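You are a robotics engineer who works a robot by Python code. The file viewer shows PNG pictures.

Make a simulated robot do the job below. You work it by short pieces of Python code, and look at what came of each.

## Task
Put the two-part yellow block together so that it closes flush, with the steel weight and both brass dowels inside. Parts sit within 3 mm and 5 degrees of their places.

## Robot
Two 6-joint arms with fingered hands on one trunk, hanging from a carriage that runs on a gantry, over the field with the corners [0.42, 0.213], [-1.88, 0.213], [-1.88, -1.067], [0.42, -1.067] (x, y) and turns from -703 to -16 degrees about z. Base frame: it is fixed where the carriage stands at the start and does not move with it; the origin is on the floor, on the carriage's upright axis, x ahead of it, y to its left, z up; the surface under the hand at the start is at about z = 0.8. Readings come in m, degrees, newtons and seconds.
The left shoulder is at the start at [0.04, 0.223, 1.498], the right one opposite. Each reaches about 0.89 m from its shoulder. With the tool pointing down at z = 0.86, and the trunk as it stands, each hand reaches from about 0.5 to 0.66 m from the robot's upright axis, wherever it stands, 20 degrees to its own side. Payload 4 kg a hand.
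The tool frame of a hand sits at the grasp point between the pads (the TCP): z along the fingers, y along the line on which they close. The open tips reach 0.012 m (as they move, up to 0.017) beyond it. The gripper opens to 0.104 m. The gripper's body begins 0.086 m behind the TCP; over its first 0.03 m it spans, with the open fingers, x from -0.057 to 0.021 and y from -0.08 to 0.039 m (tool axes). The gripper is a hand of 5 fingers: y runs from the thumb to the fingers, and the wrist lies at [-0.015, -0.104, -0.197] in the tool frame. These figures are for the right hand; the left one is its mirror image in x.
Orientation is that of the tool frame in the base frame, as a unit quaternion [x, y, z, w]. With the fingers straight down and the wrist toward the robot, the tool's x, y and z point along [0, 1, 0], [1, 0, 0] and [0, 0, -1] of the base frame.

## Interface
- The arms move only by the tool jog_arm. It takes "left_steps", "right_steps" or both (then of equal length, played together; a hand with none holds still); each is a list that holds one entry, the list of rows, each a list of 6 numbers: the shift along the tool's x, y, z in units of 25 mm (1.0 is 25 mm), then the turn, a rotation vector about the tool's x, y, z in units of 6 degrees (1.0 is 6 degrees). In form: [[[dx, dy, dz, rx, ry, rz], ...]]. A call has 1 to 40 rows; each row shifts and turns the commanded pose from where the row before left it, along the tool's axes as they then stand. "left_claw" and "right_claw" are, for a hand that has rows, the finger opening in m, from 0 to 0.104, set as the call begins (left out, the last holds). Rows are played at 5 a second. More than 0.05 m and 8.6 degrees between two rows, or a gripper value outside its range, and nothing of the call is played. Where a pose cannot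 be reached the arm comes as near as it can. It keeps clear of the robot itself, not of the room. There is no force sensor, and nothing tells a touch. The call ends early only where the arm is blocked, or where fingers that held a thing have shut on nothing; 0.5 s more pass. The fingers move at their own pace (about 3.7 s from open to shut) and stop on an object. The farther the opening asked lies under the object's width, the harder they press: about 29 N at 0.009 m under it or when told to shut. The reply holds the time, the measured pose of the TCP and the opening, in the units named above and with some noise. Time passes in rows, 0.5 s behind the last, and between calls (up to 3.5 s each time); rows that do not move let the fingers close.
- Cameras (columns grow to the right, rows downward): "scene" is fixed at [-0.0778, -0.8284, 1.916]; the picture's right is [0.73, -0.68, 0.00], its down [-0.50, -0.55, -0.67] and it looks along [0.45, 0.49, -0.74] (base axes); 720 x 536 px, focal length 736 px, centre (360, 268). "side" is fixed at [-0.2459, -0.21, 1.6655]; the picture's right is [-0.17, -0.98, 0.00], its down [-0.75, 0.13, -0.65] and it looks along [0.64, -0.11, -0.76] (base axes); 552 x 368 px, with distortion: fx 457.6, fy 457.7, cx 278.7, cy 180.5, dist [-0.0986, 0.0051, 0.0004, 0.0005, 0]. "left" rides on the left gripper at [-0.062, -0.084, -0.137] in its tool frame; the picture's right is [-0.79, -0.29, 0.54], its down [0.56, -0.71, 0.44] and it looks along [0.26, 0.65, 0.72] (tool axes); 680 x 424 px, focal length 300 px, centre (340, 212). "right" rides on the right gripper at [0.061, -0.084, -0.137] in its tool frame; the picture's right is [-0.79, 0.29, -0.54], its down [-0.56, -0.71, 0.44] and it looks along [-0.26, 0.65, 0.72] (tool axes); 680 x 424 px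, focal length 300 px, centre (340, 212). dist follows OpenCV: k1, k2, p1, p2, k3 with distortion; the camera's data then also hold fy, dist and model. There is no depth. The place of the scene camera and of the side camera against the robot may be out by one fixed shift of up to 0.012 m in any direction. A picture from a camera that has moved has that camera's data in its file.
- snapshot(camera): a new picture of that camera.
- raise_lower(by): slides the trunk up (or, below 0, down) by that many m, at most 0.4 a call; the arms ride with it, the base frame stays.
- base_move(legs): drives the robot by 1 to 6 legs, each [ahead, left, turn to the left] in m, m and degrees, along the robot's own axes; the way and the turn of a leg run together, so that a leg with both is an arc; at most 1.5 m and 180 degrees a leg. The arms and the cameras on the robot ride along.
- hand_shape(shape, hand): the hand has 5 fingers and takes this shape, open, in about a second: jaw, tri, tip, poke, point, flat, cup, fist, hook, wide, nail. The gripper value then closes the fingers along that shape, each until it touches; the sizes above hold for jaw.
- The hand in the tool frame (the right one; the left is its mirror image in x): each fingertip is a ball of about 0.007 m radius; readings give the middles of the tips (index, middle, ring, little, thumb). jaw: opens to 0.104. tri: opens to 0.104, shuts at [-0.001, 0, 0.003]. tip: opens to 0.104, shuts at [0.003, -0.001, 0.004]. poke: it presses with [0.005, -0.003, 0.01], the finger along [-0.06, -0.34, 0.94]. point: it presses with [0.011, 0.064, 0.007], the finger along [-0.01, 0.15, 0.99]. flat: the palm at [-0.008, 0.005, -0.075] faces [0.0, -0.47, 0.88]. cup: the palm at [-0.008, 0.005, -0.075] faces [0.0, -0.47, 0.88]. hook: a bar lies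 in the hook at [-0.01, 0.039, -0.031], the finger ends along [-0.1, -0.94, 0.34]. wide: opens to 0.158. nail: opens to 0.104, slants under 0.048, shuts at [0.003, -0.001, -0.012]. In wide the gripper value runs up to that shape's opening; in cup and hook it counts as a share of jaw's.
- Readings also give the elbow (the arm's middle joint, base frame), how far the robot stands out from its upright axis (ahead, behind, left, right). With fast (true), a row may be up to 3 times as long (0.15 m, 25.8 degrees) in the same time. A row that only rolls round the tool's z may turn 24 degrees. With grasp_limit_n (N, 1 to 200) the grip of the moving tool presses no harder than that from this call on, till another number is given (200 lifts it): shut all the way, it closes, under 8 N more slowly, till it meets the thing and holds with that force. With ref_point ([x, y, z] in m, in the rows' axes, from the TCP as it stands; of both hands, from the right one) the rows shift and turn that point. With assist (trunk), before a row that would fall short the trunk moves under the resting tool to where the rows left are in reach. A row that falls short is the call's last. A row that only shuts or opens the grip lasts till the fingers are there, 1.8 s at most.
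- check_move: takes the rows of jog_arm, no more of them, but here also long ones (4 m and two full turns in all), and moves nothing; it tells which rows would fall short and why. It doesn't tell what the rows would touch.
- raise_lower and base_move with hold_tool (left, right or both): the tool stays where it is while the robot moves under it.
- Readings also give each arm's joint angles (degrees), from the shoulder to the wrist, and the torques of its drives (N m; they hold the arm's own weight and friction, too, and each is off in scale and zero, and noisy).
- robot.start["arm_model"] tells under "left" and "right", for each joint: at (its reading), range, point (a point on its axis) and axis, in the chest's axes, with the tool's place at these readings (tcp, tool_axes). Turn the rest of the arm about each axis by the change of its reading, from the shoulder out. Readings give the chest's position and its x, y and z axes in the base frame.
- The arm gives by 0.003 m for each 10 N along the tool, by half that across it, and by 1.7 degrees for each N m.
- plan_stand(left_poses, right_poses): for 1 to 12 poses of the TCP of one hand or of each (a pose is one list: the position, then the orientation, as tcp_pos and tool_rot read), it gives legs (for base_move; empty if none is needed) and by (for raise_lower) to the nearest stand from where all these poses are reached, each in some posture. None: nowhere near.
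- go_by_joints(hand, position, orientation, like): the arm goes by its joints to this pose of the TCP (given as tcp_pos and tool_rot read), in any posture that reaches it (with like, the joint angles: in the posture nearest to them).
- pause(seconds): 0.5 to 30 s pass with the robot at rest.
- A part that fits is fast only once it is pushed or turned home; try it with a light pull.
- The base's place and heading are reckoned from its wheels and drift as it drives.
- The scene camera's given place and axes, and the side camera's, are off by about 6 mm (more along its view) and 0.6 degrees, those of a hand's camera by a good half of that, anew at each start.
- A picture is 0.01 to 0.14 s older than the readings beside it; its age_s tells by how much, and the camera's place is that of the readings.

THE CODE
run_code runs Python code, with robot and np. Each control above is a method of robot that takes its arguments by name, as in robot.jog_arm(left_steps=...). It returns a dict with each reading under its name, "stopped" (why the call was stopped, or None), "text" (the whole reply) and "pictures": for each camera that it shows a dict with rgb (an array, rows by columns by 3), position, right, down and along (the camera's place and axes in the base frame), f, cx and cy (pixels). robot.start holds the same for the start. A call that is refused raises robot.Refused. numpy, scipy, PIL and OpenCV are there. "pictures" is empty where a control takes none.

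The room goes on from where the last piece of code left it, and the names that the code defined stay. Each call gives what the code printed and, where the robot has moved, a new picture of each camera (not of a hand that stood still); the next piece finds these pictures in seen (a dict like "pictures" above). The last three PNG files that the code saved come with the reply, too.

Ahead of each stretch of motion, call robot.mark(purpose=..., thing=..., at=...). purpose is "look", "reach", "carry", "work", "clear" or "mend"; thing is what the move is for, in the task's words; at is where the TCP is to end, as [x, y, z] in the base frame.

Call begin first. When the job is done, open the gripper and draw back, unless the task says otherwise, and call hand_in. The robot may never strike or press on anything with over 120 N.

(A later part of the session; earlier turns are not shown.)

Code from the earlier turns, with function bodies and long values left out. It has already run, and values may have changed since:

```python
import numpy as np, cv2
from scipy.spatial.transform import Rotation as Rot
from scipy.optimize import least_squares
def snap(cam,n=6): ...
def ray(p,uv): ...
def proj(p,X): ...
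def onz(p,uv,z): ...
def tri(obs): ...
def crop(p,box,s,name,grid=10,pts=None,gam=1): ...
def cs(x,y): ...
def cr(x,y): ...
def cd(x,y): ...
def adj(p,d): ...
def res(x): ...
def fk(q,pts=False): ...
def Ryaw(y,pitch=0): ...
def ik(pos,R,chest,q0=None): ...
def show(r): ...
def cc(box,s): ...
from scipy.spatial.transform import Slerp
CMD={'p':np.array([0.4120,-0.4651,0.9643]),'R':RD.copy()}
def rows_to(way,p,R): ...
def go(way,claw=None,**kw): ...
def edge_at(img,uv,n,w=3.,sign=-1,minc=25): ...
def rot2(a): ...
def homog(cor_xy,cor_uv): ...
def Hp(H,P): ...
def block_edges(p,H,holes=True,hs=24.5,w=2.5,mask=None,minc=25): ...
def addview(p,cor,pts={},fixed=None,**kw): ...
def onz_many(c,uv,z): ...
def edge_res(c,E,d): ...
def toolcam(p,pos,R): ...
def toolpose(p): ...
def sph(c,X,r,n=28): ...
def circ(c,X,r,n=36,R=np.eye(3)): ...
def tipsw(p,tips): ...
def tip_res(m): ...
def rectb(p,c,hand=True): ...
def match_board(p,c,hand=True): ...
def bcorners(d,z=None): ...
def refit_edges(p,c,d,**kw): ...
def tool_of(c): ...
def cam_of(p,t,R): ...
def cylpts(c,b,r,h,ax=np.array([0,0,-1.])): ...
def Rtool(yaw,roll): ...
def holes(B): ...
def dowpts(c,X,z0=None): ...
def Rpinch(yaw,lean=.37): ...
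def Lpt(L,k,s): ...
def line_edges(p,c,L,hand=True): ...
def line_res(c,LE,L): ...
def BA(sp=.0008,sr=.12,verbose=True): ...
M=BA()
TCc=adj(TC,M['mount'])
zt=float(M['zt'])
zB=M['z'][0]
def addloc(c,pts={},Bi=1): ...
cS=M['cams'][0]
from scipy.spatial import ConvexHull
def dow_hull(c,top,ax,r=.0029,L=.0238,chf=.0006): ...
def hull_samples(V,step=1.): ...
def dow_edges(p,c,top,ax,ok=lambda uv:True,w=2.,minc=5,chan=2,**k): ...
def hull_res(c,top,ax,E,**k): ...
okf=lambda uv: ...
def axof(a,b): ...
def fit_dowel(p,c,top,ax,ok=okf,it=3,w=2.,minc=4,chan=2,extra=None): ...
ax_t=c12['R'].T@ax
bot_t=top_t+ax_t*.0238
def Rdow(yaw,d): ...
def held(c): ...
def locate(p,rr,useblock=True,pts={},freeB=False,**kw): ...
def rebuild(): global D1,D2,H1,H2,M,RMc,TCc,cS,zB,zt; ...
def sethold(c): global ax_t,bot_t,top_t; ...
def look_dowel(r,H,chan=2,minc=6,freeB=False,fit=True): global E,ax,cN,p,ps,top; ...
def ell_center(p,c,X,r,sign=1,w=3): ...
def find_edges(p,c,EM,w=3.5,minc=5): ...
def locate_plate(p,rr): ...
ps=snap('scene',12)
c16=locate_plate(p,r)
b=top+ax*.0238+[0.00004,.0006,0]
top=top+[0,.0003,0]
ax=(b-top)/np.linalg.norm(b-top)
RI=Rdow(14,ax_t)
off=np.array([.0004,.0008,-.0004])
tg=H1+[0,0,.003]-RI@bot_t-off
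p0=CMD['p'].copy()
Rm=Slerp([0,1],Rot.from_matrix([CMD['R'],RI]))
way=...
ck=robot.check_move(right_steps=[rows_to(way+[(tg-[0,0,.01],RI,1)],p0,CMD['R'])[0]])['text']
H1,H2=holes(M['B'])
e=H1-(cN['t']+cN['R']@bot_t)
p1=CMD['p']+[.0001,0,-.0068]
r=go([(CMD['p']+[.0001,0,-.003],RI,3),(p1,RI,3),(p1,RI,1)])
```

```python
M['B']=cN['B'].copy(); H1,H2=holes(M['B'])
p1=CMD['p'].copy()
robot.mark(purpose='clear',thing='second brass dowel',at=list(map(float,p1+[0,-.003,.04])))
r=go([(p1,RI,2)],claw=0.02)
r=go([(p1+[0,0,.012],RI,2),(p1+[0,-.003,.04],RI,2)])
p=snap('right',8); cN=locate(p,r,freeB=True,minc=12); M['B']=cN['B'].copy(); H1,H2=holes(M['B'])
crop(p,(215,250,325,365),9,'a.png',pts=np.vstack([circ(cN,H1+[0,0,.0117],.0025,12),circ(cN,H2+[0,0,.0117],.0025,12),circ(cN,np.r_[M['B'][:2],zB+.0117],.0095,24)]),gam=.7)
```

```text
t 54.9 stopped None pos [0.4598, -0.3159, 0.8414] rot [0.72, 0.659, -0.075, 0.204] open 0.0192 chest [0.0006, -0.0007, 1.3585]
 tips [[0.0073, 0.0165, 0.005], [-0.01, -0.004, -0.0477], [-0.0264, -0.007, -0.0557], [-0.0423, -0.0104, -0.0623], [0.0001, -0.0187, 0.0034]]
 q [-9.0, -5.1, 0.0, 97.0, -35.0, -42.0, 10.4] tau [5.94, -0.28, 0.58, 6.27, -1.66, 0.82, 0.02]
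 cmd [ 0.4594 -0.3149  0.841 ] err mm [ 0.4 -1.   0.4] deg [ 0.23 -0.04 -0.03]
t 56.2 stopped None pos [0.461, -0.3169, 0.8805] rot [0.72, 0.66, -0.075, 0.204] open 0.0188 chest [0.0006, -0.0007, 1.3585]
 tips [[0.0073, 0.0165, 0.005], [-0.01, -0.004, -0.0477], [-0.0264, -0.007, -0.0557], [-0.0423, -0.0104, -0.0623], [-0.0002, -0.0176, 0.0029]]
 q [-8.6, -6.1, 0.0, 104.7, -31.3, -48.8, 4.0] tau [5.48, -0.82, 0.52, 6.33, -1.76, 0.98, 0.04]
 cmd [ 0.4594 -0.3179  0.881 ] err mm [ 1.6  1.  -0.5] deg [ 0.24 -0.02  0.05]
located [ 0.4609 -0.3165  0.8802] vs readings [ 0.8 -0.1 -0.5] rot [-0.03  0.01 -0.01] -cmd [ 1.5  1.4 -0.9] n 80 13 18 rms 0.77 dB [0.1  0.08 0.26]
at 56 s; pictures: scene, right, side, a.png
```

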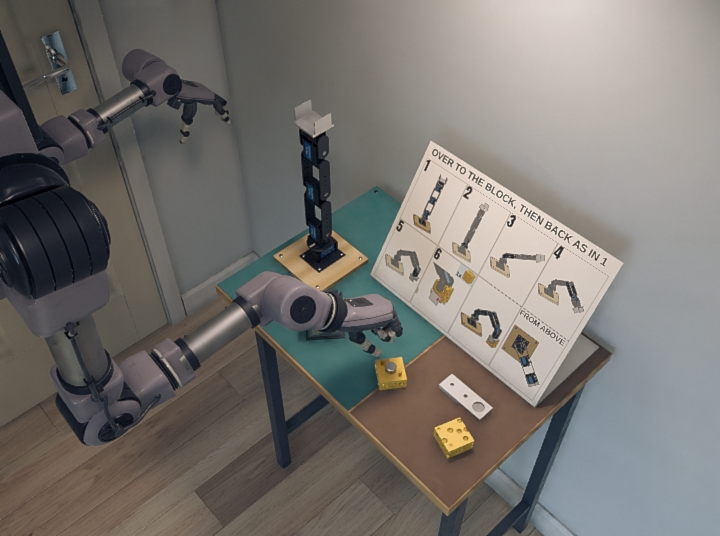

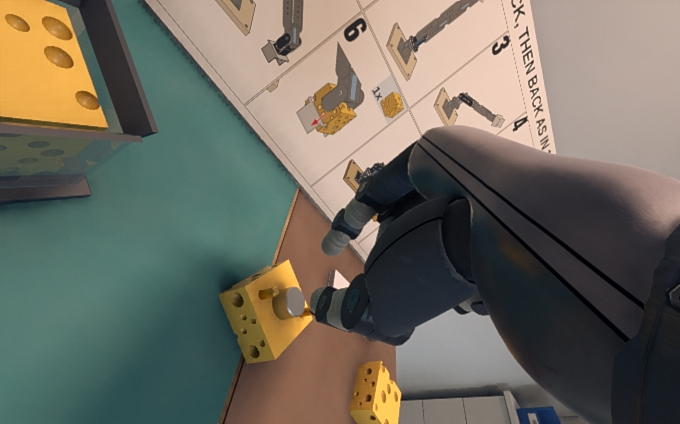

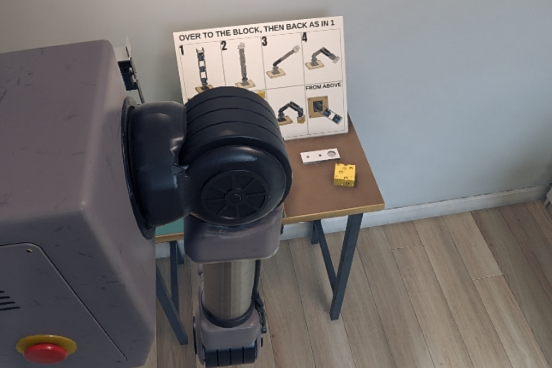

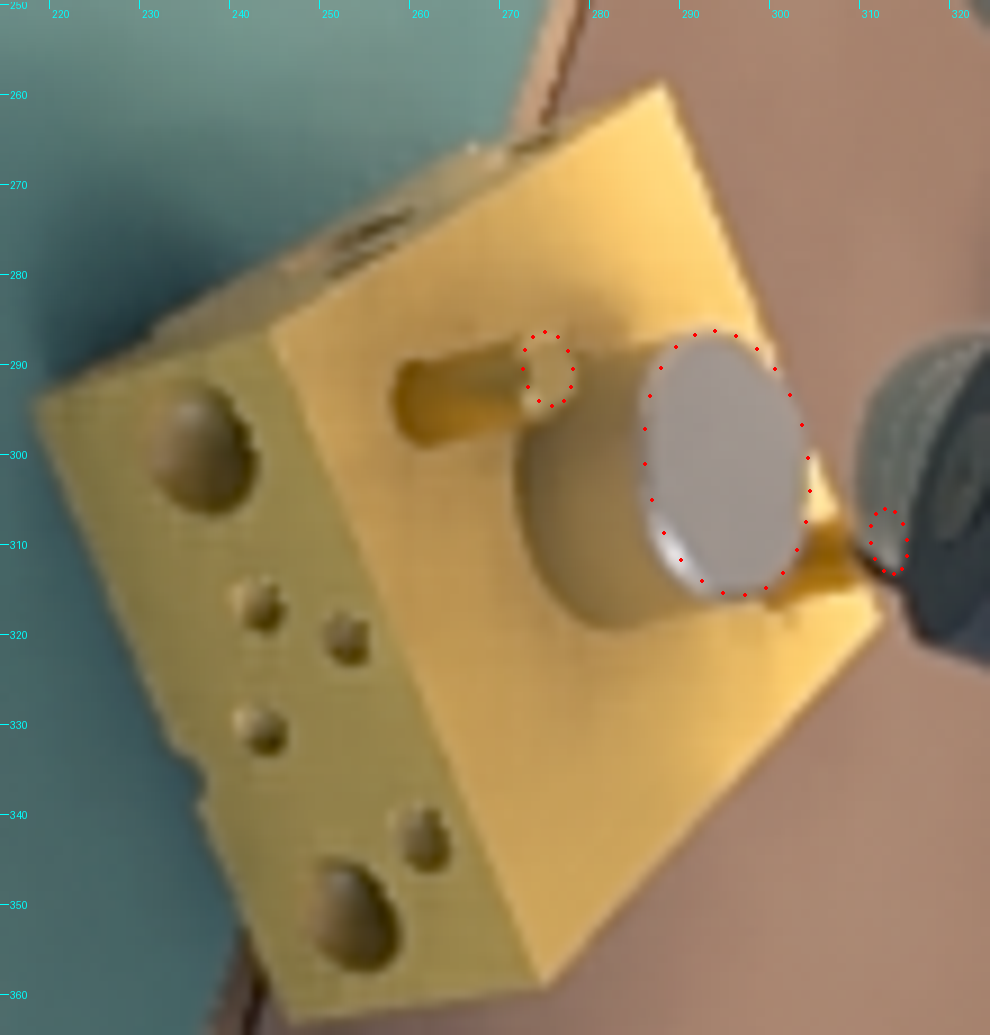

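```python
TP=np.array([M['pts'][k] for k in('T1','T2','T3','T4')]); Tc=TP.mean(0)
v=(TP[1]-TP[0]+TP[2]-TP[3])[:2]+rot2(-90)@(TP[0]-TP[3]+TP[1]-TP[2])[:2]; Ty=np.degrees(np.arctan2(v[1],v[0])); print(Tc,Ty,M['B'])
RT=Ryaw(Ty); off=np.array([.0004,.0006,-.0008])
tg=np.r_[Tc[:2],.8188]-RT@[-.001,0,0]-off
robot.mark(purpose='reach',thing='upper half of the yellow block',at=list(map(float,tg)))
r=robot.hand_shape(shape='tri',hand='right'); show(r)
r=go([(tg+[0,.006,.05],RT,8),(tg+[0,0,.03],RT,2),(tg+[0,0,.03],RT,1)],claw=0.072)
p=snap('right',8); cN=locate(p,r,minc=12)
crop(p,(220,170,420,400),5,'a.png',pts=proj(cN,np.vstack([TP,TP-[0,0,.0243]])),gam=.8)
```

```text
[ 0.44942122 -0.49939826  0.82442302] -18.410081614663554 [ 0.46178224 -0.33485491 55.29386304]
t 57.1 stopped None pos [0.461, -0.317, 0.8804] rot [0.72, 0.66, -0.075, 0.204] open 0.0926 chest [0.0006, -0.0007, 1.3585]
 tips [[0.011, 0.0582, 0.0031], [-0.0097, 0.0539, 0.0047], [-0.0264, -0.007, -0.0557], [-0.0423, -0.0104, -0.0623], [0.0, -0.0582, 0.0024]]
 q [-8.6, -6.1, 0.0, 104.7, -31.4, -48.7, 4.0] tau [5.87, -0.11, 0.61, 6.47, -1.64, 0.91, -0.03]
t 59.8 stopped None pos [0.4493, -0.4989, 0.8493] rot [0.81, 0.587, 0.0, 0.0] open 0.0747 chest [0.0006, -0.0007, 1.3585]
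 tips [[0.0088, 0.0429, 0.0043], [-0.0105, 0.0429, 0.004], [-0.0258, -0.0077, -0.0551], [-0.0423, -0.0104, -0.0623], [-0.0003, -0.0441, 0.0033]]
 q [-7.3, 34.5, 0.0, 94.9, 18.5, -52.7, 26.7] tau [7.04, 11.06, 0.48, 5.05, -1.57, 0.75, -0.09]
 cmd [ 0.4493 -0.499   0.8496] err mm [-0.   0.1 -0.3] deg [0.   0.   0.27]
located [ 0.4485 -0.4976  0.8505] vs readings [-0.1  0.8  1.3] rot [-0.09 -0.02 -0.11] -cmd [-0.8  1.4  0.9] n 34 2 17 rms 0.54 dB [ 0. -0. -0.]
at 60 s; pictures: scene, right, side, a.png
```

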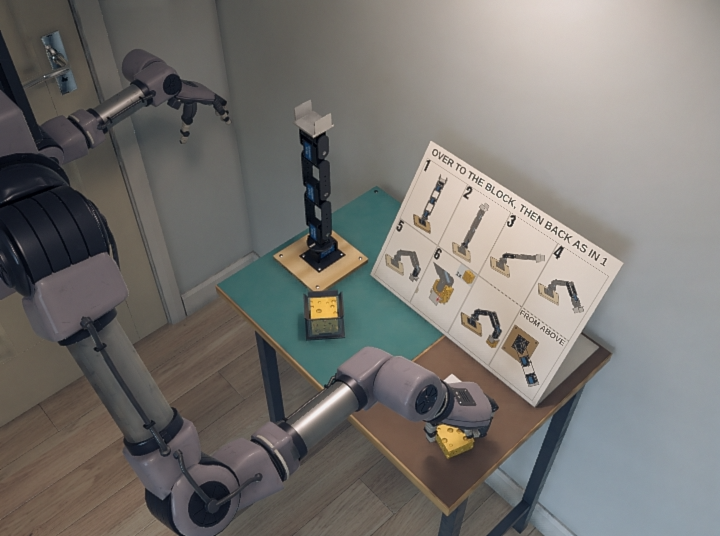

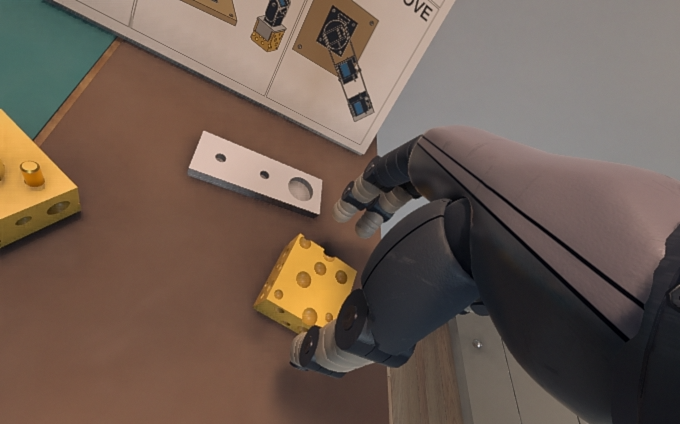

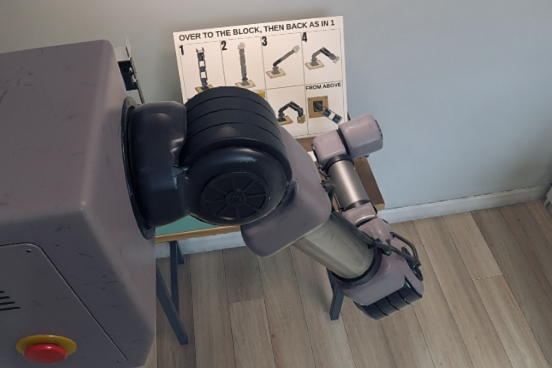

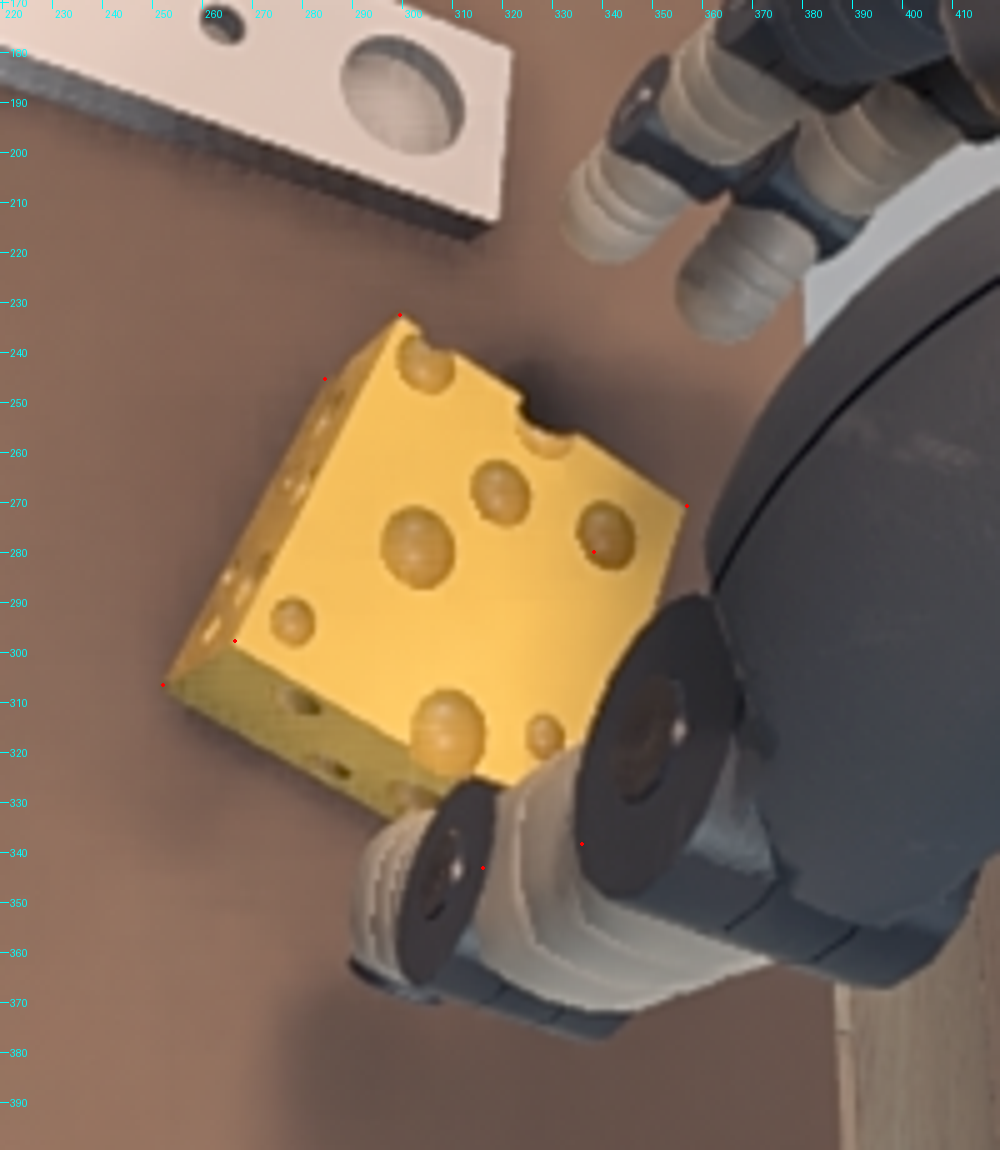

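```python
r=go([(tg+[0,0,.008],RT,3),(tg,RT,2)],claw=0.064)
p=snap('right',8); c17=locate_plate(p,r)
crop(p,(250,195,400,345),7,'a.png',pts=proj(c17,np.vstack([TP,TP-[0,0,.0243]])),gam=.8)
r=go([(tg,RT,6)],claw=0.0,grasp_limit_n=12)
p=snap('right',8); c18=locate_plate(p,r)
crop(p,(250,195,400,345),7,'b.png',pts=proj(c18,np.vstack([TP,TP-[0,0,.0243]])),gam=.8)
```

```text
t 61.3 stopped None pos [0.4507, -0.4993, 0.8185] rot [0.81, 0.587, 0.0, 0.0] open 0.0643 chest [0.0006, -0.0007, 1.3585]
 tips [[0.0086, 0.0383, 0.0051], [-0.0099, 0.0387, 0.0043], [-0.0258, -0.0077, -0.0551], [-0.0425, -0.0101, -0.0617], [-0.0003, -0.0398, 0.003]]
 q [-5.4, 31.1, 0.0, 88.8, 17.2, -48.7, 23.6] tau [6.22, 10.94, 0.59, 5.79, -1.63, 0.73, 0.02]
 cmd [ 0.4493 -0.499   0.8196] err mm [ 1.4 -0.3 -1.1] deg [ 0.   -0.    0.27]
located [ 0.451  -0.4987  0.8194] vs readings [0.6 0.2 1.3] [-0.03 -0.01  0.03] -cmd [ 1.6  0.4 -0.2] 114 0.63
t 63.6 stopped None pos [0.4505, -0.4992, 0.8185] rot [0.81, 0.587, 0.0, 0.0] open 0.0418 chest [0.0006, -0.0007, 1.3585]
 tips [[0.008, 0.0279, 0.0043], [-0.01, 0.0276, 0.0044], [-0.0264, -0.006, -0.0648], [-0.0422, -0.0084, -0.0689], [-0.0001, -0.0307, 0.0036]]
 q [-5.4, 31.1, 0.0, 88.8, 17.2, -48.7, 23.6] tau [6.95, 10.75, 0.62, 5.4, -1.52, 0.74, -0.04]
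 cmd [ 0.4493 -0.499   0.8196] err mm [ 1.2 -0.2 -1.1] deg [0.   0.   0.27]
located [ 0.4508 -0.4987  0.8196] vs readings [0.6 0.1 1.4] [-0.04 -0.    0.04] -cmd [ 1.5  0.3 -0. ] 114 0.63
at 64 s; pictures: scene, right, side, a.png, b.png
```

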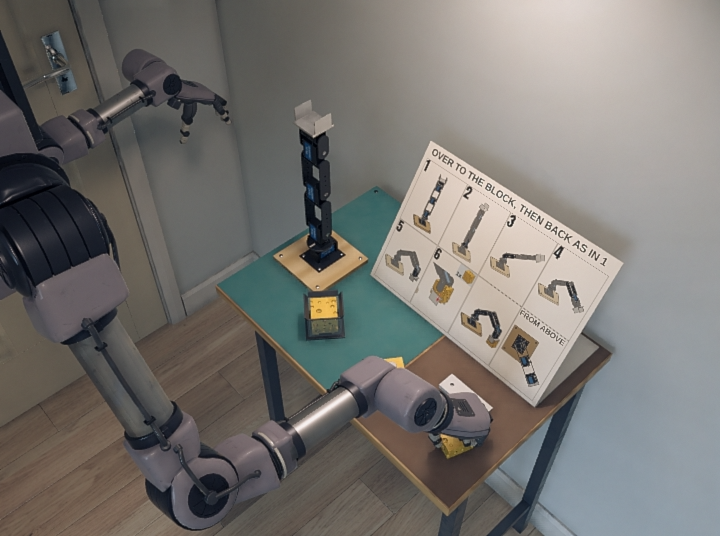

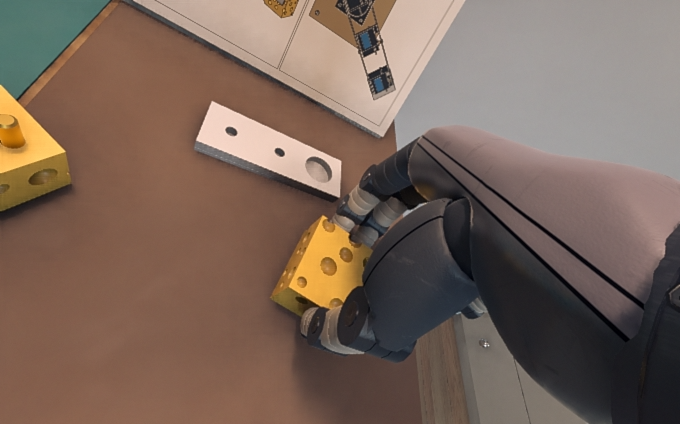

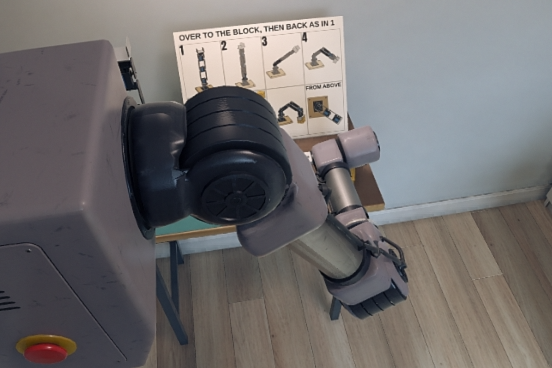

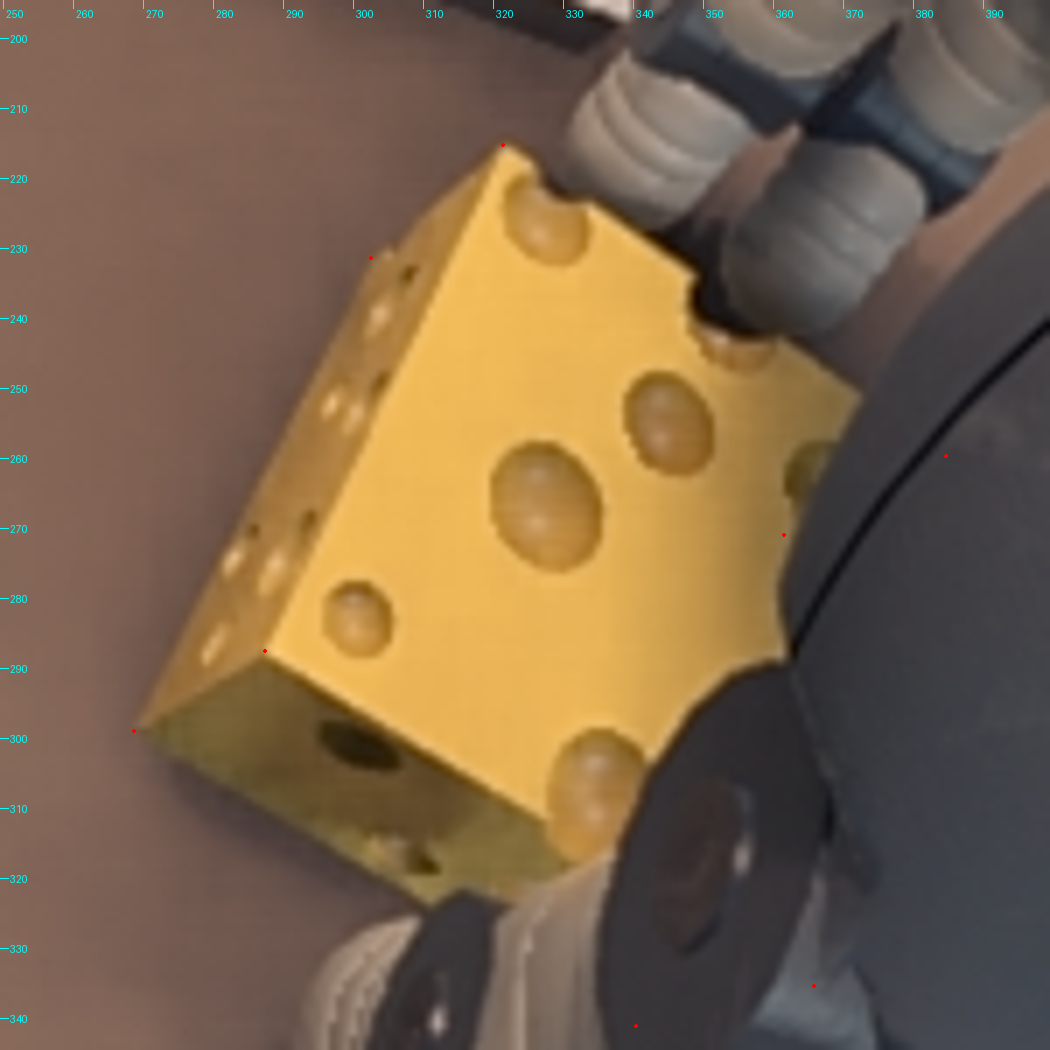

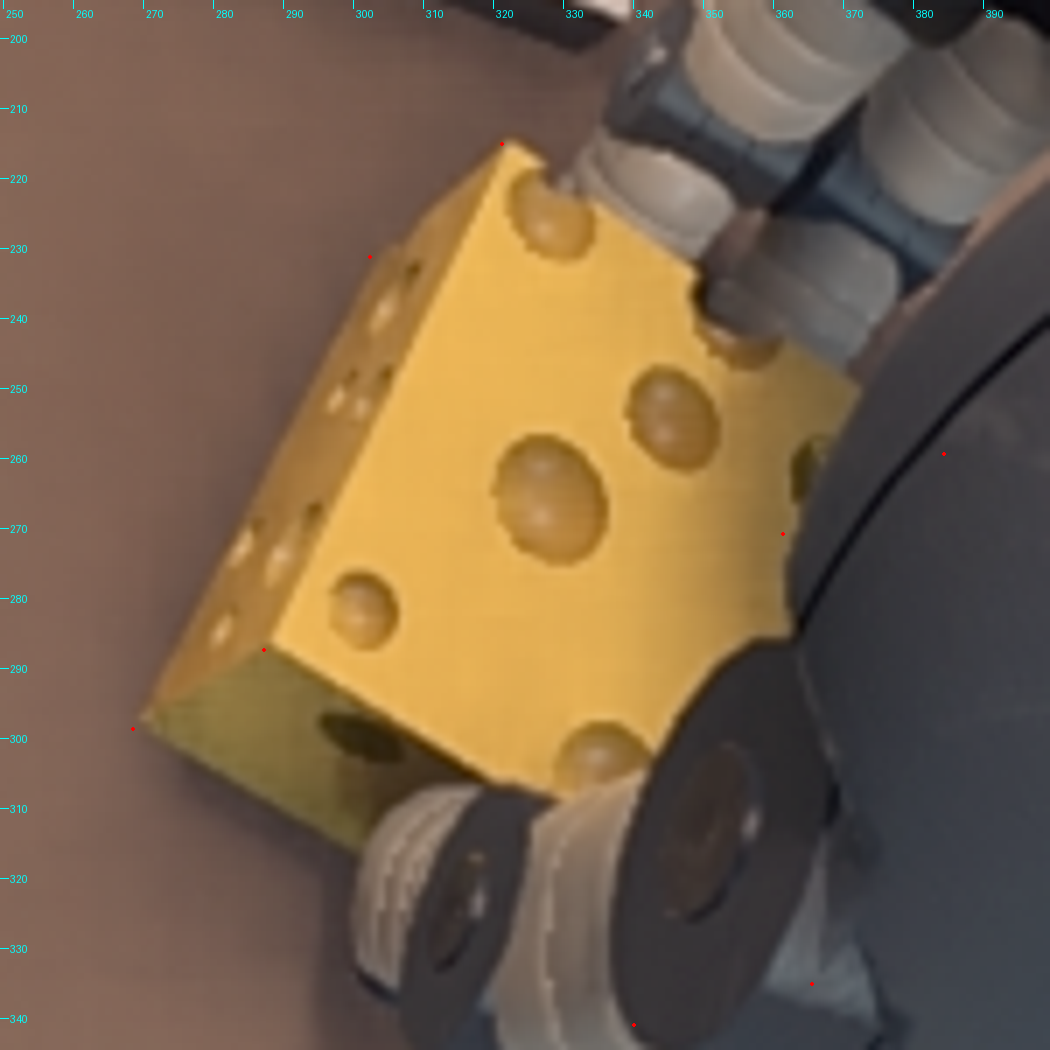

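```python
HS=.02426; HH=.0243
# upper half's own frame: origin at the middle of its underside, x from T1 to T2, y from T4 to T1, z up
CT={1:(-HS,HS),2:(HS,HS),3:(HS,-HS),4:(-HS,-HS)}
def cT(i,top): return np.array([*CT[i],HH*top])
TED=[(cT(1,1),cT(2,1),np.linspace(.06,.78,20)),(cT(1,1),cT(4,1),np.linspace(.06,.42,10)),(cT(2,1),cT(3,1),np.r_[np.linspace(.27,.44,6),np.linspace(.70,.78,3)]),
     (cT(1,0),cT(2,0),np.linspace(.06,.9,20)),(cT(1,0),cT(4,0),np.linspace(.06,.42,10)),(cT(2,0),cT(2,1),np.linspace(.45,.85,5))]
def top_edges(p,c,o,Rb,w=2.5):
    rgb=p['rgb'].astype(float); img=.5*rgb[...,0]+.5*rgb[...,1]; out=[]; ce=proj(c,o+Rb@[0,0,HH])[0]
    for k,(A,B,ss) in enumerate(TED):
        for s in ss:
            X=A+s*(B-A); uv=proj(c,o+Rb@X)[0]; t=proj(c,o+Rb@(X+.01*(B-A)))[0]-uv;t/=np.linalg.norm(t);n=np.array([t[1],-t[0]]);n*=np.sign(n@(uv-ce))
            e=edge_at(img,uv,n,w,minc=3)
            if e is not None: out.append((X,e,n,k))
    return [np.array(a) for a in zip(*out)]
def fit_top(p,o0,R0,sp=.002,sr=1.5,bias=None):
    x=np.zeros(6); mk=lambda x:(o0+x[:3],Rot.from_rotvec(x[3:]).as_matrix()@R0)
    for w in(3.5,1.8):
        X,e,n,k=top_edges(p,TCc,*mk(x),w)
        def er(x): o,Rb=mk(x); return ((proj(TCc,o+X@Rb.T)-e)*n).sum(1)-(0 if bias is None else bias[k])
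        s=least_squares(lambda x:np.r_[er(x)/.35,x[:3]/sp,np.degrees(x[3:])/sr],x,x_scale='jac',loss='soft_l1'); x=s.x
    print('top in hand: shift',(x[:3]*1e3).round(2),'turn',np.degrees(x[3:]).round(2),'n',len(k),'edge means',[round(float(np.median(er(x)[k==j])),2) if (k==j).any() else None for j in range(6)])
    return *mk(x),np.array([np.median(er(x)[k==j]) if (k==j).any() else 0 for j in range(6)])
Rw=Rot.from_euler('z',Ty,degrees=True).as_matrix()
o0=c17['R'].T@(np.r_[Tc[:2],zt]-c17['t']); Rb0=c17['R'].T@Rw
oA,RA,EB=fit_top(c17['raw'],o0,Rb0,sp=np.array([.002,.002,.0001]),sr=np.array([.05,.05,2]),bias=np.full(6,-.2)); EB=EB-.2
fit_top(c17['raw'],oA,RA,bias=np.full(6,-.2))
oT,RbT,_=fit_top(c18['raw'],oA,RA,sp=np.array([.002,.002,.0003]),sr=np.array([.5,.5,2]),bias=EB); print(oT)
# where the weight's top mirrors the place of a hole at corner 1
g=.022; hloc=oT+RbT@[-.014,.014,0]; img_=hloc+[0,0,2*g]; cpos=TCc['position']
mp=cpos+(img_-cpos)*(hloc[2]+g-cpos[2])/(img_[2]-cpos[2]); print(mp,proj(TCc,mp))
Wt=np.r_[M['B'][:2],zB+.0117]; t1=Wt-RT@mp-off; print(t1)
robot.mark(purpose='carry',thing='upper half of the yellow block',at=[float(M['B'][0]),float(M['B'][1]),.8435])
p0=CMD['p'].copy()
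r=go([(p0+[0,0,.008],RT,2),(p0+[0,.004,.035],RT,2),(np.r_[p0[:2]+.2*(t1-p0)[:2],t1[2]-.003],RT,2),(t1-[0,.008,0],RT,6),(t1,RT,2)])
p=snap('right',24); 
oT,RbT,_=fit_top(p,oT,RbT,sp=.001,sr=1.5,bias=EB)
crop(p,(225,235,345,385),8,'a.png',gam=.7)
```

```text
top in hand: shift [ 0.08  0.06 -0.02] turn [-0.03 -0.04  0.07] n 72 edge means [-0.11, -0.16, -0.22, 0.12, 0.04, -0.12]
top in hand: shift [-0.07  0.05 -0.11] turn [-0.23 -0.26  0.01] n 72 edge means [-0.02, -0.01, -0.11, 0.02, -0.03, -0.09]
top in hand: shift [-0.22  0.58  0.19] turn [ 0.3  -0.09  0.35] n 73 edge means [0.02, 0.0, 0.07, -0.03, 0.02, 0.02]
[-0.00130285 -0.00062625  0.01942284]
[ 0.01808209 -0.02217343  0.04138057] [[264.88642222 306.75398345]]
[ 0.47671023 -0.35961429  0.87830359]
t 66.9 stopped None pos [0.4773, -0.3587, 0.8785] rot [0.81, 0.587, 0.0, 0.0] open 0.0418 chest [0.0006, -0.0008, 1.3585]
 tips [[0.008, 0.0279, 0.0043], [-0.01, 0.0276, 0.0044], [-0.027, -0.0045, -0.0648], [-0.0429, -0.0077, -0.0702], [-0.0001, -0.0307, 0.0036]]
 q [-0.6, 11.0, 0.0, 104.0, -2.1, -68.5, 22.0] tau [8.3, 3.92, 0.64, 6.19, -1.61, 0.74, -0.1]
 cmd [ 0.4767 -0.3596  0.8783] err mm [0.6 0.9 0.2] deg [0.   0.   0.27]
top in hand: shift [-0.03 -0.13  0.13] turn [ 0.27 -0.11  0.18] n 71 edge means [0.05, 0.0, -0.06, -0.02, 0.07, -0.01]
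at 67 s; pictures: scene, right, side, a.png
```

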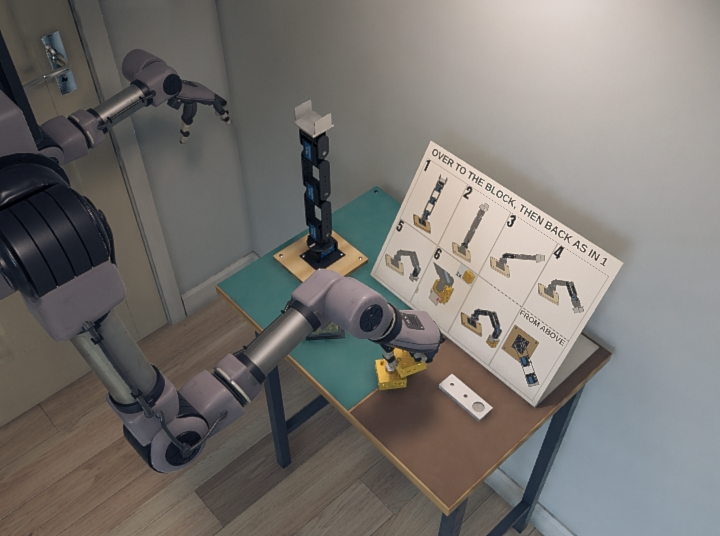

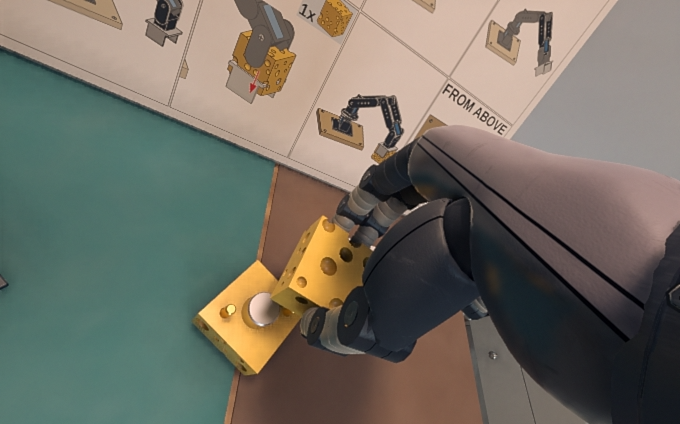

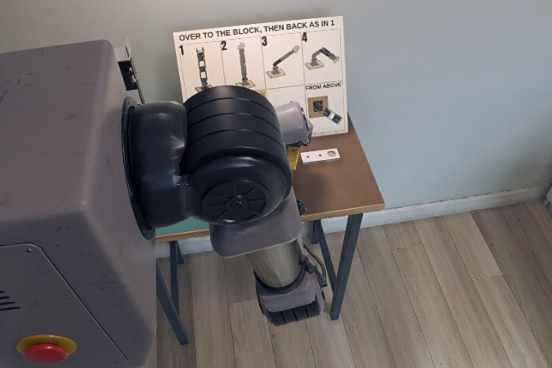

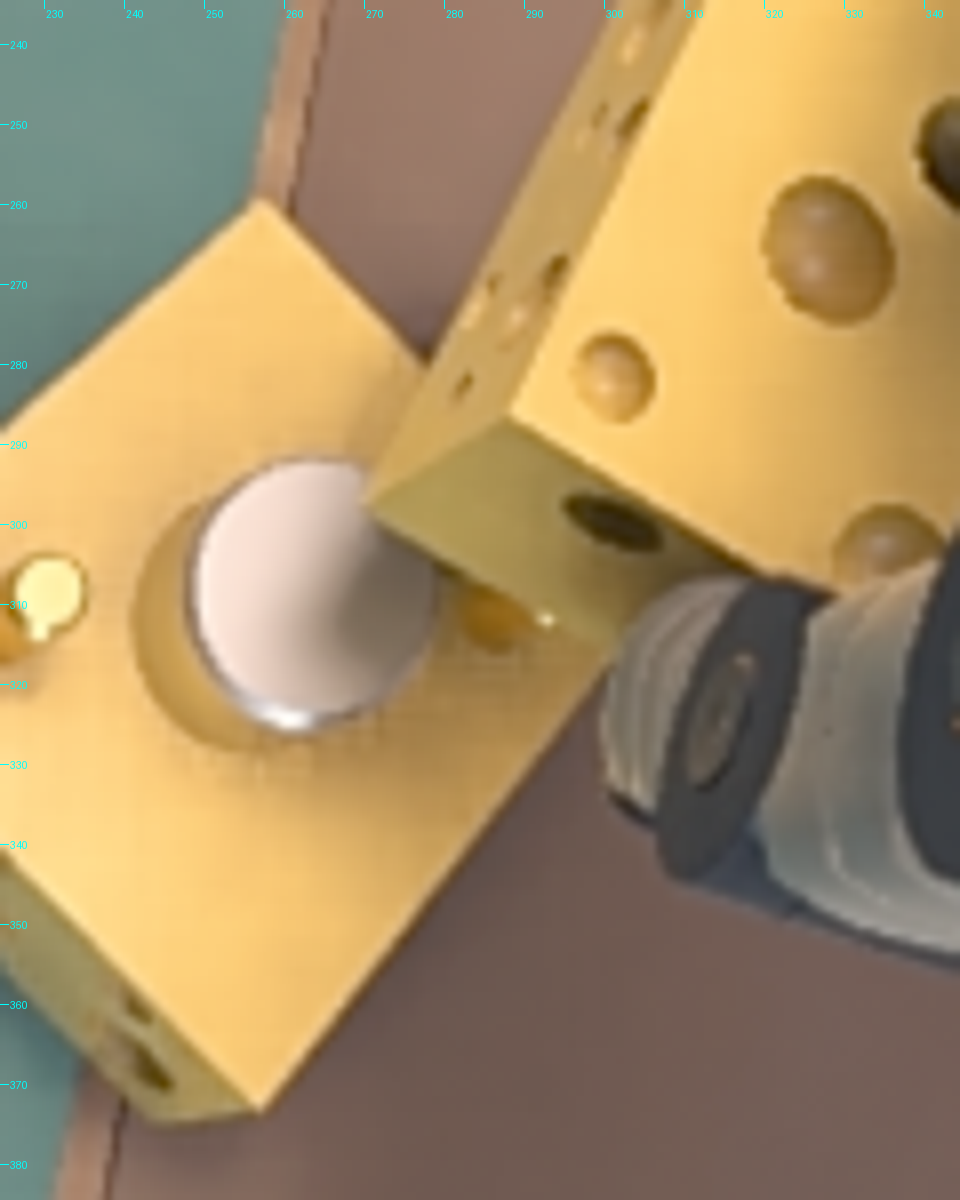

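```python
def tophull(): 
    uv=proj(TCc,[oT+RbT@cT(i,k) for i in(1,2,3,4) for k in(0,1)]); return uv[ConvexHull(uv).vertices].astype(np.float32)
def lowmask(k,uv): return cv2.pointPolygonTest(tophull(),(float(uv[0]),float(uv[1])),True)<-3 and not(uv[0]>296 and uv[1]<345)
cN=locate(p,r,freeB=True,minc=12,mask=lowmask); M['B']=cN['B'].copy()
def rel(c):
    o=c['t']+c['R']@oT; Rw=c['R']@RbT; Rg=Rot.from_euler('z',c['B'][2]+DY,degrees=True).as_matrix()
    e=o-np.r_[c['B'][:2],zB]; a=np.degrees(Rot.from_matrix(Rw@Rg.T).as_rotvec()); print('upper - lower mm',(e*1e3).round(2),'deg',a.round(2)); return e,a
DY=-90
def goal(h):
    Rg=Rot.from_euler('z',M['B'][2]+DY,degrees=True).as_matrix()@RbT.T; return np.r_[M['B'][:2],zB+h]-Rg@oT,Rg
off=cN['t']-CMD['p']
tg,RG=goal(.015); tg=tg-off; RG=Rot.from_euler('z',-.15,degrees=True).as_matrix()@RG
r=go([(tg+[0,0,.007],RG,4),(tg,RG,3),(tg,RG,1)])
def look_top(r,freeB=True):
    global p,ps,cN,oT,RbT
    p=snap('right',10); ps=snap('scene',8)
    oT,RbT,_=fit_top(p,oT,RbT,sp=.0005,sr=1.,bias=EB)
    cN=locate(p,r,freeB=freeB,minc=8,mask=lowmask); e,a=rel(cN)
    crop(p,(235,200,375,360),7,'a.png',pts=np.vstack([[x[1] for x in cN['E']]+[[0,0]],proj(TCc,[oT+RbT@cT(i,k) for i in(1,2) for k in(0,1)])]),gam=.7)
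    crop(ps,(365,335,425,395),15,'b.png',pts=proj(cS,np.vstack([[cN['t']+cN['R']@(oT+RbT@cT(i,k)) for i in(1,2,3,4) for k in(0,1)],bcorners(dict(M,B=cN['B']))])),gam=.7)
    return e,a
e,a=look_top(r)
```

```text
located [ 0.4777 -0.3597  0.8779] vs readings [ 1.  -0.8 -0.9] rot [-0.03 -0.23  0.05] -cmd [ 1.  -0.1 -0.4] n 69 18 21 rms 0.51 dB [ 0.01 -0.34  0.12]
t 68.8 stopped None pos [0.4638, -0.3351, 0.8597] rot [0.882, 0.472, 0.002, 0.003] open 0.0418 chest [0.0007, -0.0007, 1.3585]
 tips [[0.008, 0.0279, 0.0043], [-0.01, 0.0276, 0.0044], [-0.027, -0.0045, -0.0648], [-0.0429, -0.0077, -0.0702], [-0.0001, -0.0307, 0.0036]]
 q [-1.7, 1.4, 0.0, 101.1, -20.0, -68.3, 36.5] tau [8.2, 2.1, 0.69, 6.41, -1.65, 0.65, -0.06]
 cmd [ 0.462  -0.3344  0.8594] err mm [ 1.8 -0.7  0.3] deg [-0.06  0.21  0.18]
top in hand: shift [-0.1   0.16  0.15] turn [-0.13 -0.13 -0.08] n 56 edge means [0.05, -0.01, -0.03, -0.1, 0.02, -0.05]
located [ 0.4628 -0.3346  0.8596] vs readings [-0.  -0.6  0.2] rot [-0.11 -0.07 -0.05] -cmd [ 0.8 -0.2  0.2] n 21 17 19 rms 0.93 dB [-1.45  1.23 -0.24]
upper - lower mm [ 1.28 -1.6  15.5 ] deg [-0.34  0.13  0.23]
at 69 s; pictures: scene, right, side, a.png, b.png
```

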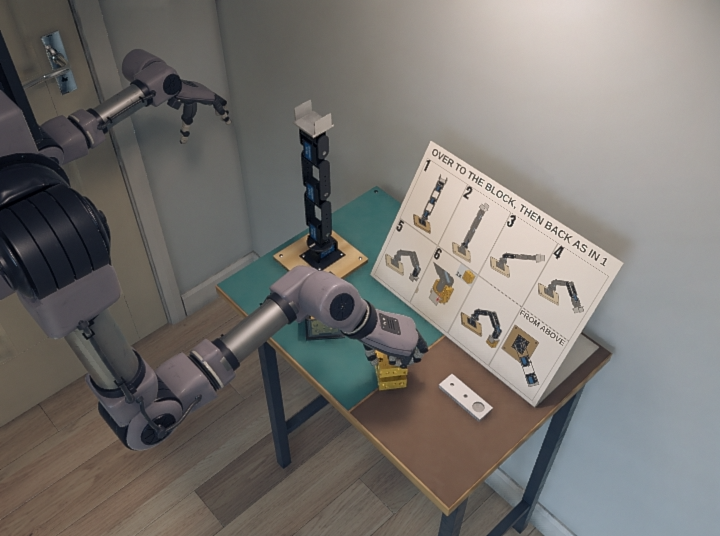

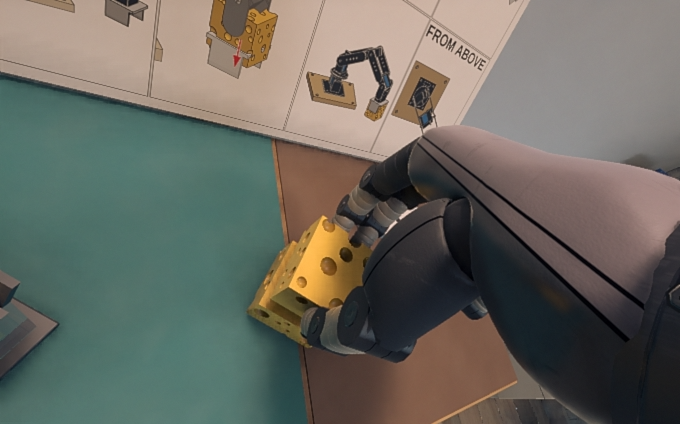

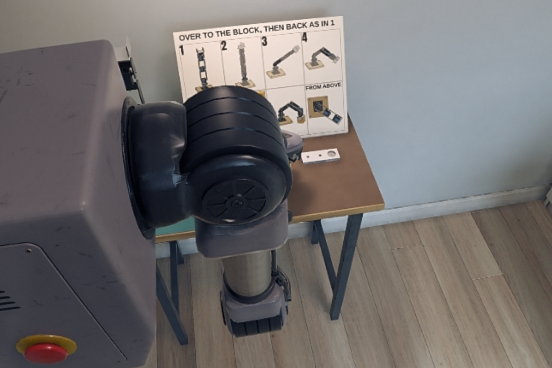

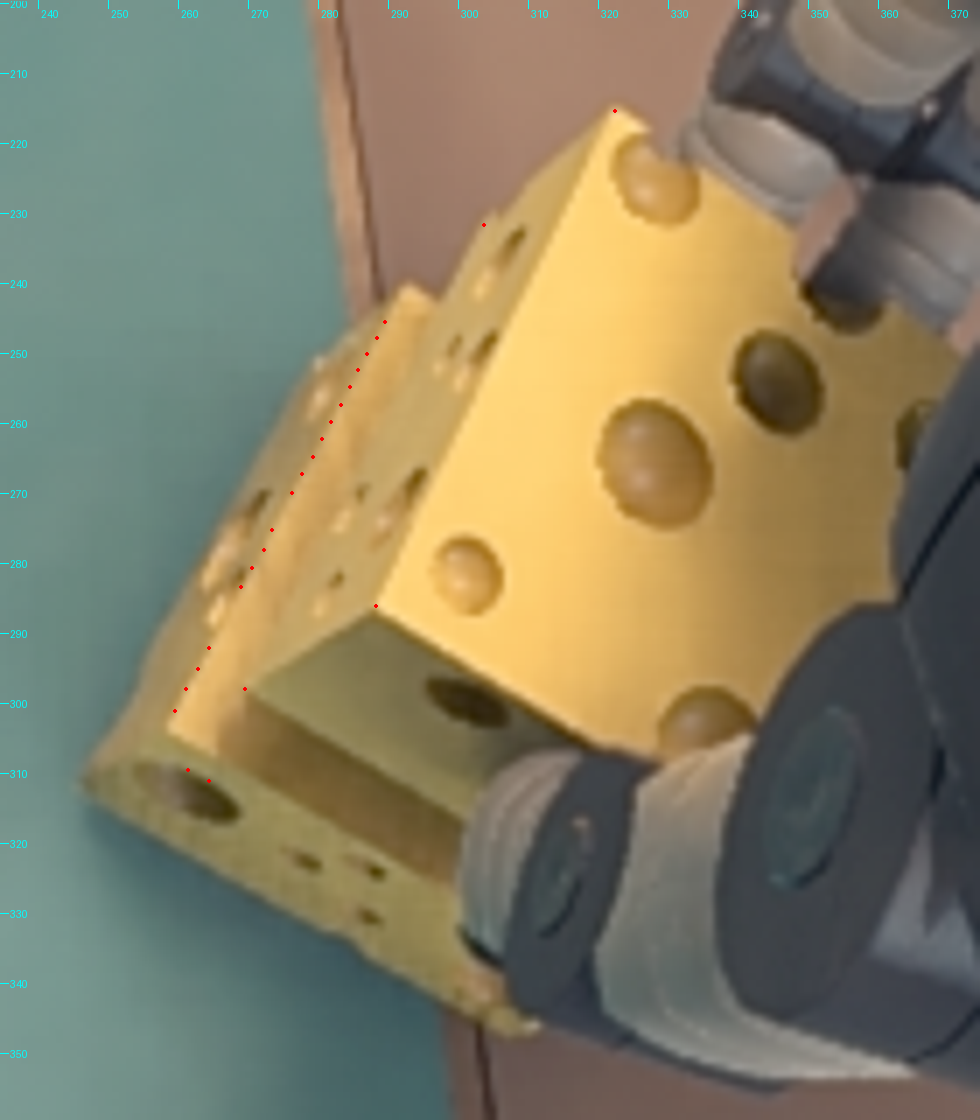

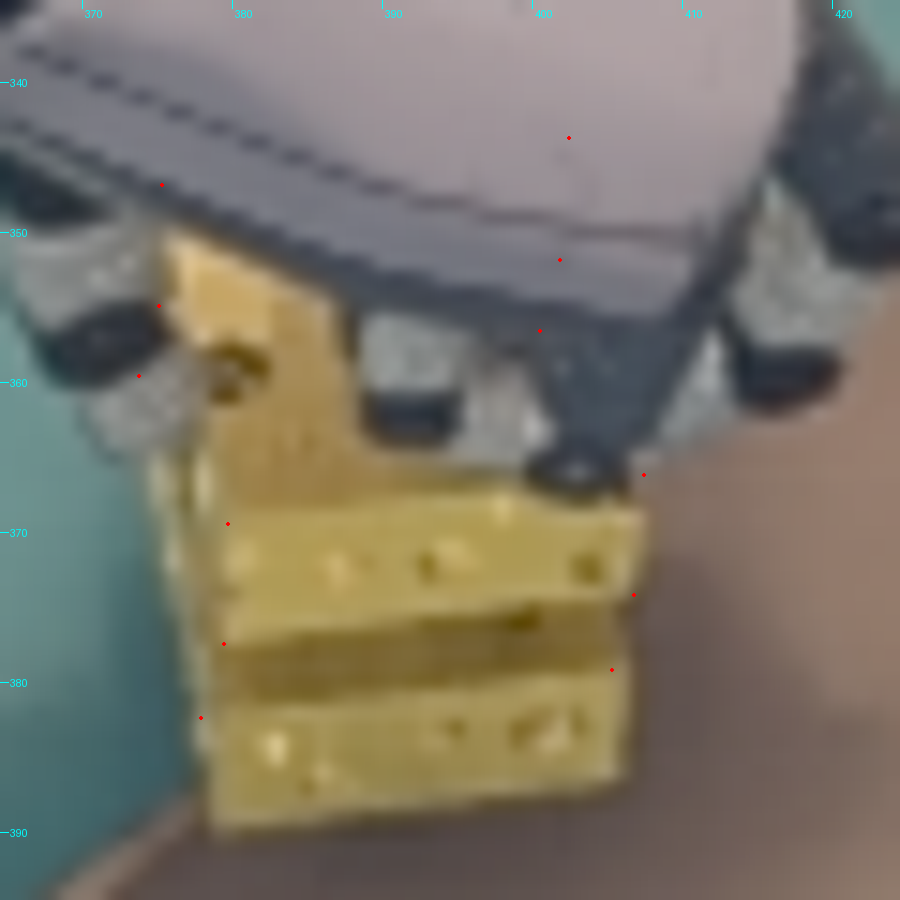

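```python
LED=[(cT(1,0),cT(2,0),np.linspace(.3,.85,12),'rg'),(cT(1,0),cT(4,0),np.linspace(.06,.48,10),'rg'),(cT(2,0),cT(2,1),np.linspace(.3,.8,4),'rg'),(cT(1,1),cT(2,1),np.r_[np.linspace(.04,.2,4),np.linspace(.55,.95,8)],'r'),(cT(1,1),cT(4,1),np.linspace(.2,.55,8),'g')]
def fit_low(p,c,use=(0,1,2,3,4),w=2.2):
    rgb=p['rgb'].astype(float); IM=dict(rg=rgb[...,0],r=rgb[...,0],g=-rgb[...,1])
    mk=lambda x:(np.r_[M['B'][:2]+x[:2],zB-HH],Rot.from_euler('z',M['B'][2]-90+x[2],degrees=True).as_matrix())
    o,Rb=mk(np.zeros(3)); out=[]; ce=proj(c,o+Rb@[0,0,HH])[0]
    for k in use:
        A,B,ss,ch_=LED[k]
        for s in ss:
            X=A+s*(B-A); uv=proj(c,o+Rb@X)[0]; t=proj(c,o+Rb@(X+.01*(B-A)))[0]-uv;t/=np.linalg.norm(t);n=np.array([t[1],-t[0]]);n*=np.sign(n@(uv-ce))
            e=edge_at(IM[ch_],uv,n,w,minc=3)
            if e is not None: out.append((X,e,n,k))
    X,e,n,k=[np.array(a) for a in zip(*out)]
    def er(x): o,Rb=mk(x); return ((proj(c,o+X@Rb.T)-e)*n).sum(1)+.1*(k<4)
    s=least_squares(lambda x:np.r_[er(x)/.3,x[2]/.3],np.zeros(3),x_scale='jac',loss='soft_l1')
    print('lower shift',(s.x*[1e3,1e3,1]).round(2),[round(float(np.median(er(s.x)[k==j])),2) for j in use if (k==j).any()]); c['B']=M['B']+s.x; c['E']=[(0,u) for u in e]
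def look_top(r,use=(0,1,2,3,4)):
    global p,ps,cN,oT,RbT
    p=snap('right',10); ps=snap('scene',8)
    oT,RbT,_=fit_top(p,oT0,RbT0,sp=.0004,sr=.7,bias=EB)
    cN=locate(p,r,useblock=False); rel(cN); fit_low(p,cN,use); e,a=rel(cN)
    crop(p,(235,200,375,360),7,'a.png',pts=np.vstack([[x[1] for x in cN['E']]+[[0,0]],proj(TCc,[oT+RbT@cT(i,k) for i in(1,2) for k in(0,1)])]),gam=.7)
    crop(ps,(365,335,425,395),15,'b.png',pts=proj(cS,np.vstack([[cN['t']+cN['R']@(oT+RbT@cT(i,k)) for i in(1,2,3,4) for k in(0,1)],bcorners(dict(M,B=cN['B']))])),gam=.7)
    return e,a
oT0,RbT0,_=fit_top(c18['raw'],oA,RA,sp=np.array([.002,.002,.0002]),sr=np.array([.5,.5,2]),bias=EB)
e,a=look_top(r); print(oT)
```

```text
top in hand: shift [-0.21  0.54  0.12] turn [ 0.31 -0.09  0.36] n 73 edge means [0.02, -0.0, 0.08, -0.03, 0.04, 0.03]
top in hand: shift [-0.11  0.04  0.3 ] turn [ 0.13 -0.18  0.09] n 56 edge means [0.05, -0.0, -0.0, -0.07, 0.04, -0.05]
located [ 0.4628 -0.3346  0.8596] vs readings [-0.  -0.6  0.2] rot [-0.11 -0.07 -0.05] -cmd [ 0.8 -0.2  0.2] n 0 17 19 rms 1.04 dB [0. 0. 0.]
upper - lower mm [-0.18 -0.33 15.55] deg [-0.3   0.11 -0.02]
lower shift [ 0.11  0.14 -0.12] [0.11, -0.08, 0.09, -0.14, 0.1]
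upper - lower mm [-0.29 -0.46 15.55] deg [-0.3   0.11  0.11]
[-0.00140174 -0.00062628  0.01965185]
at 69 s; pictures: a.png, b.png
```

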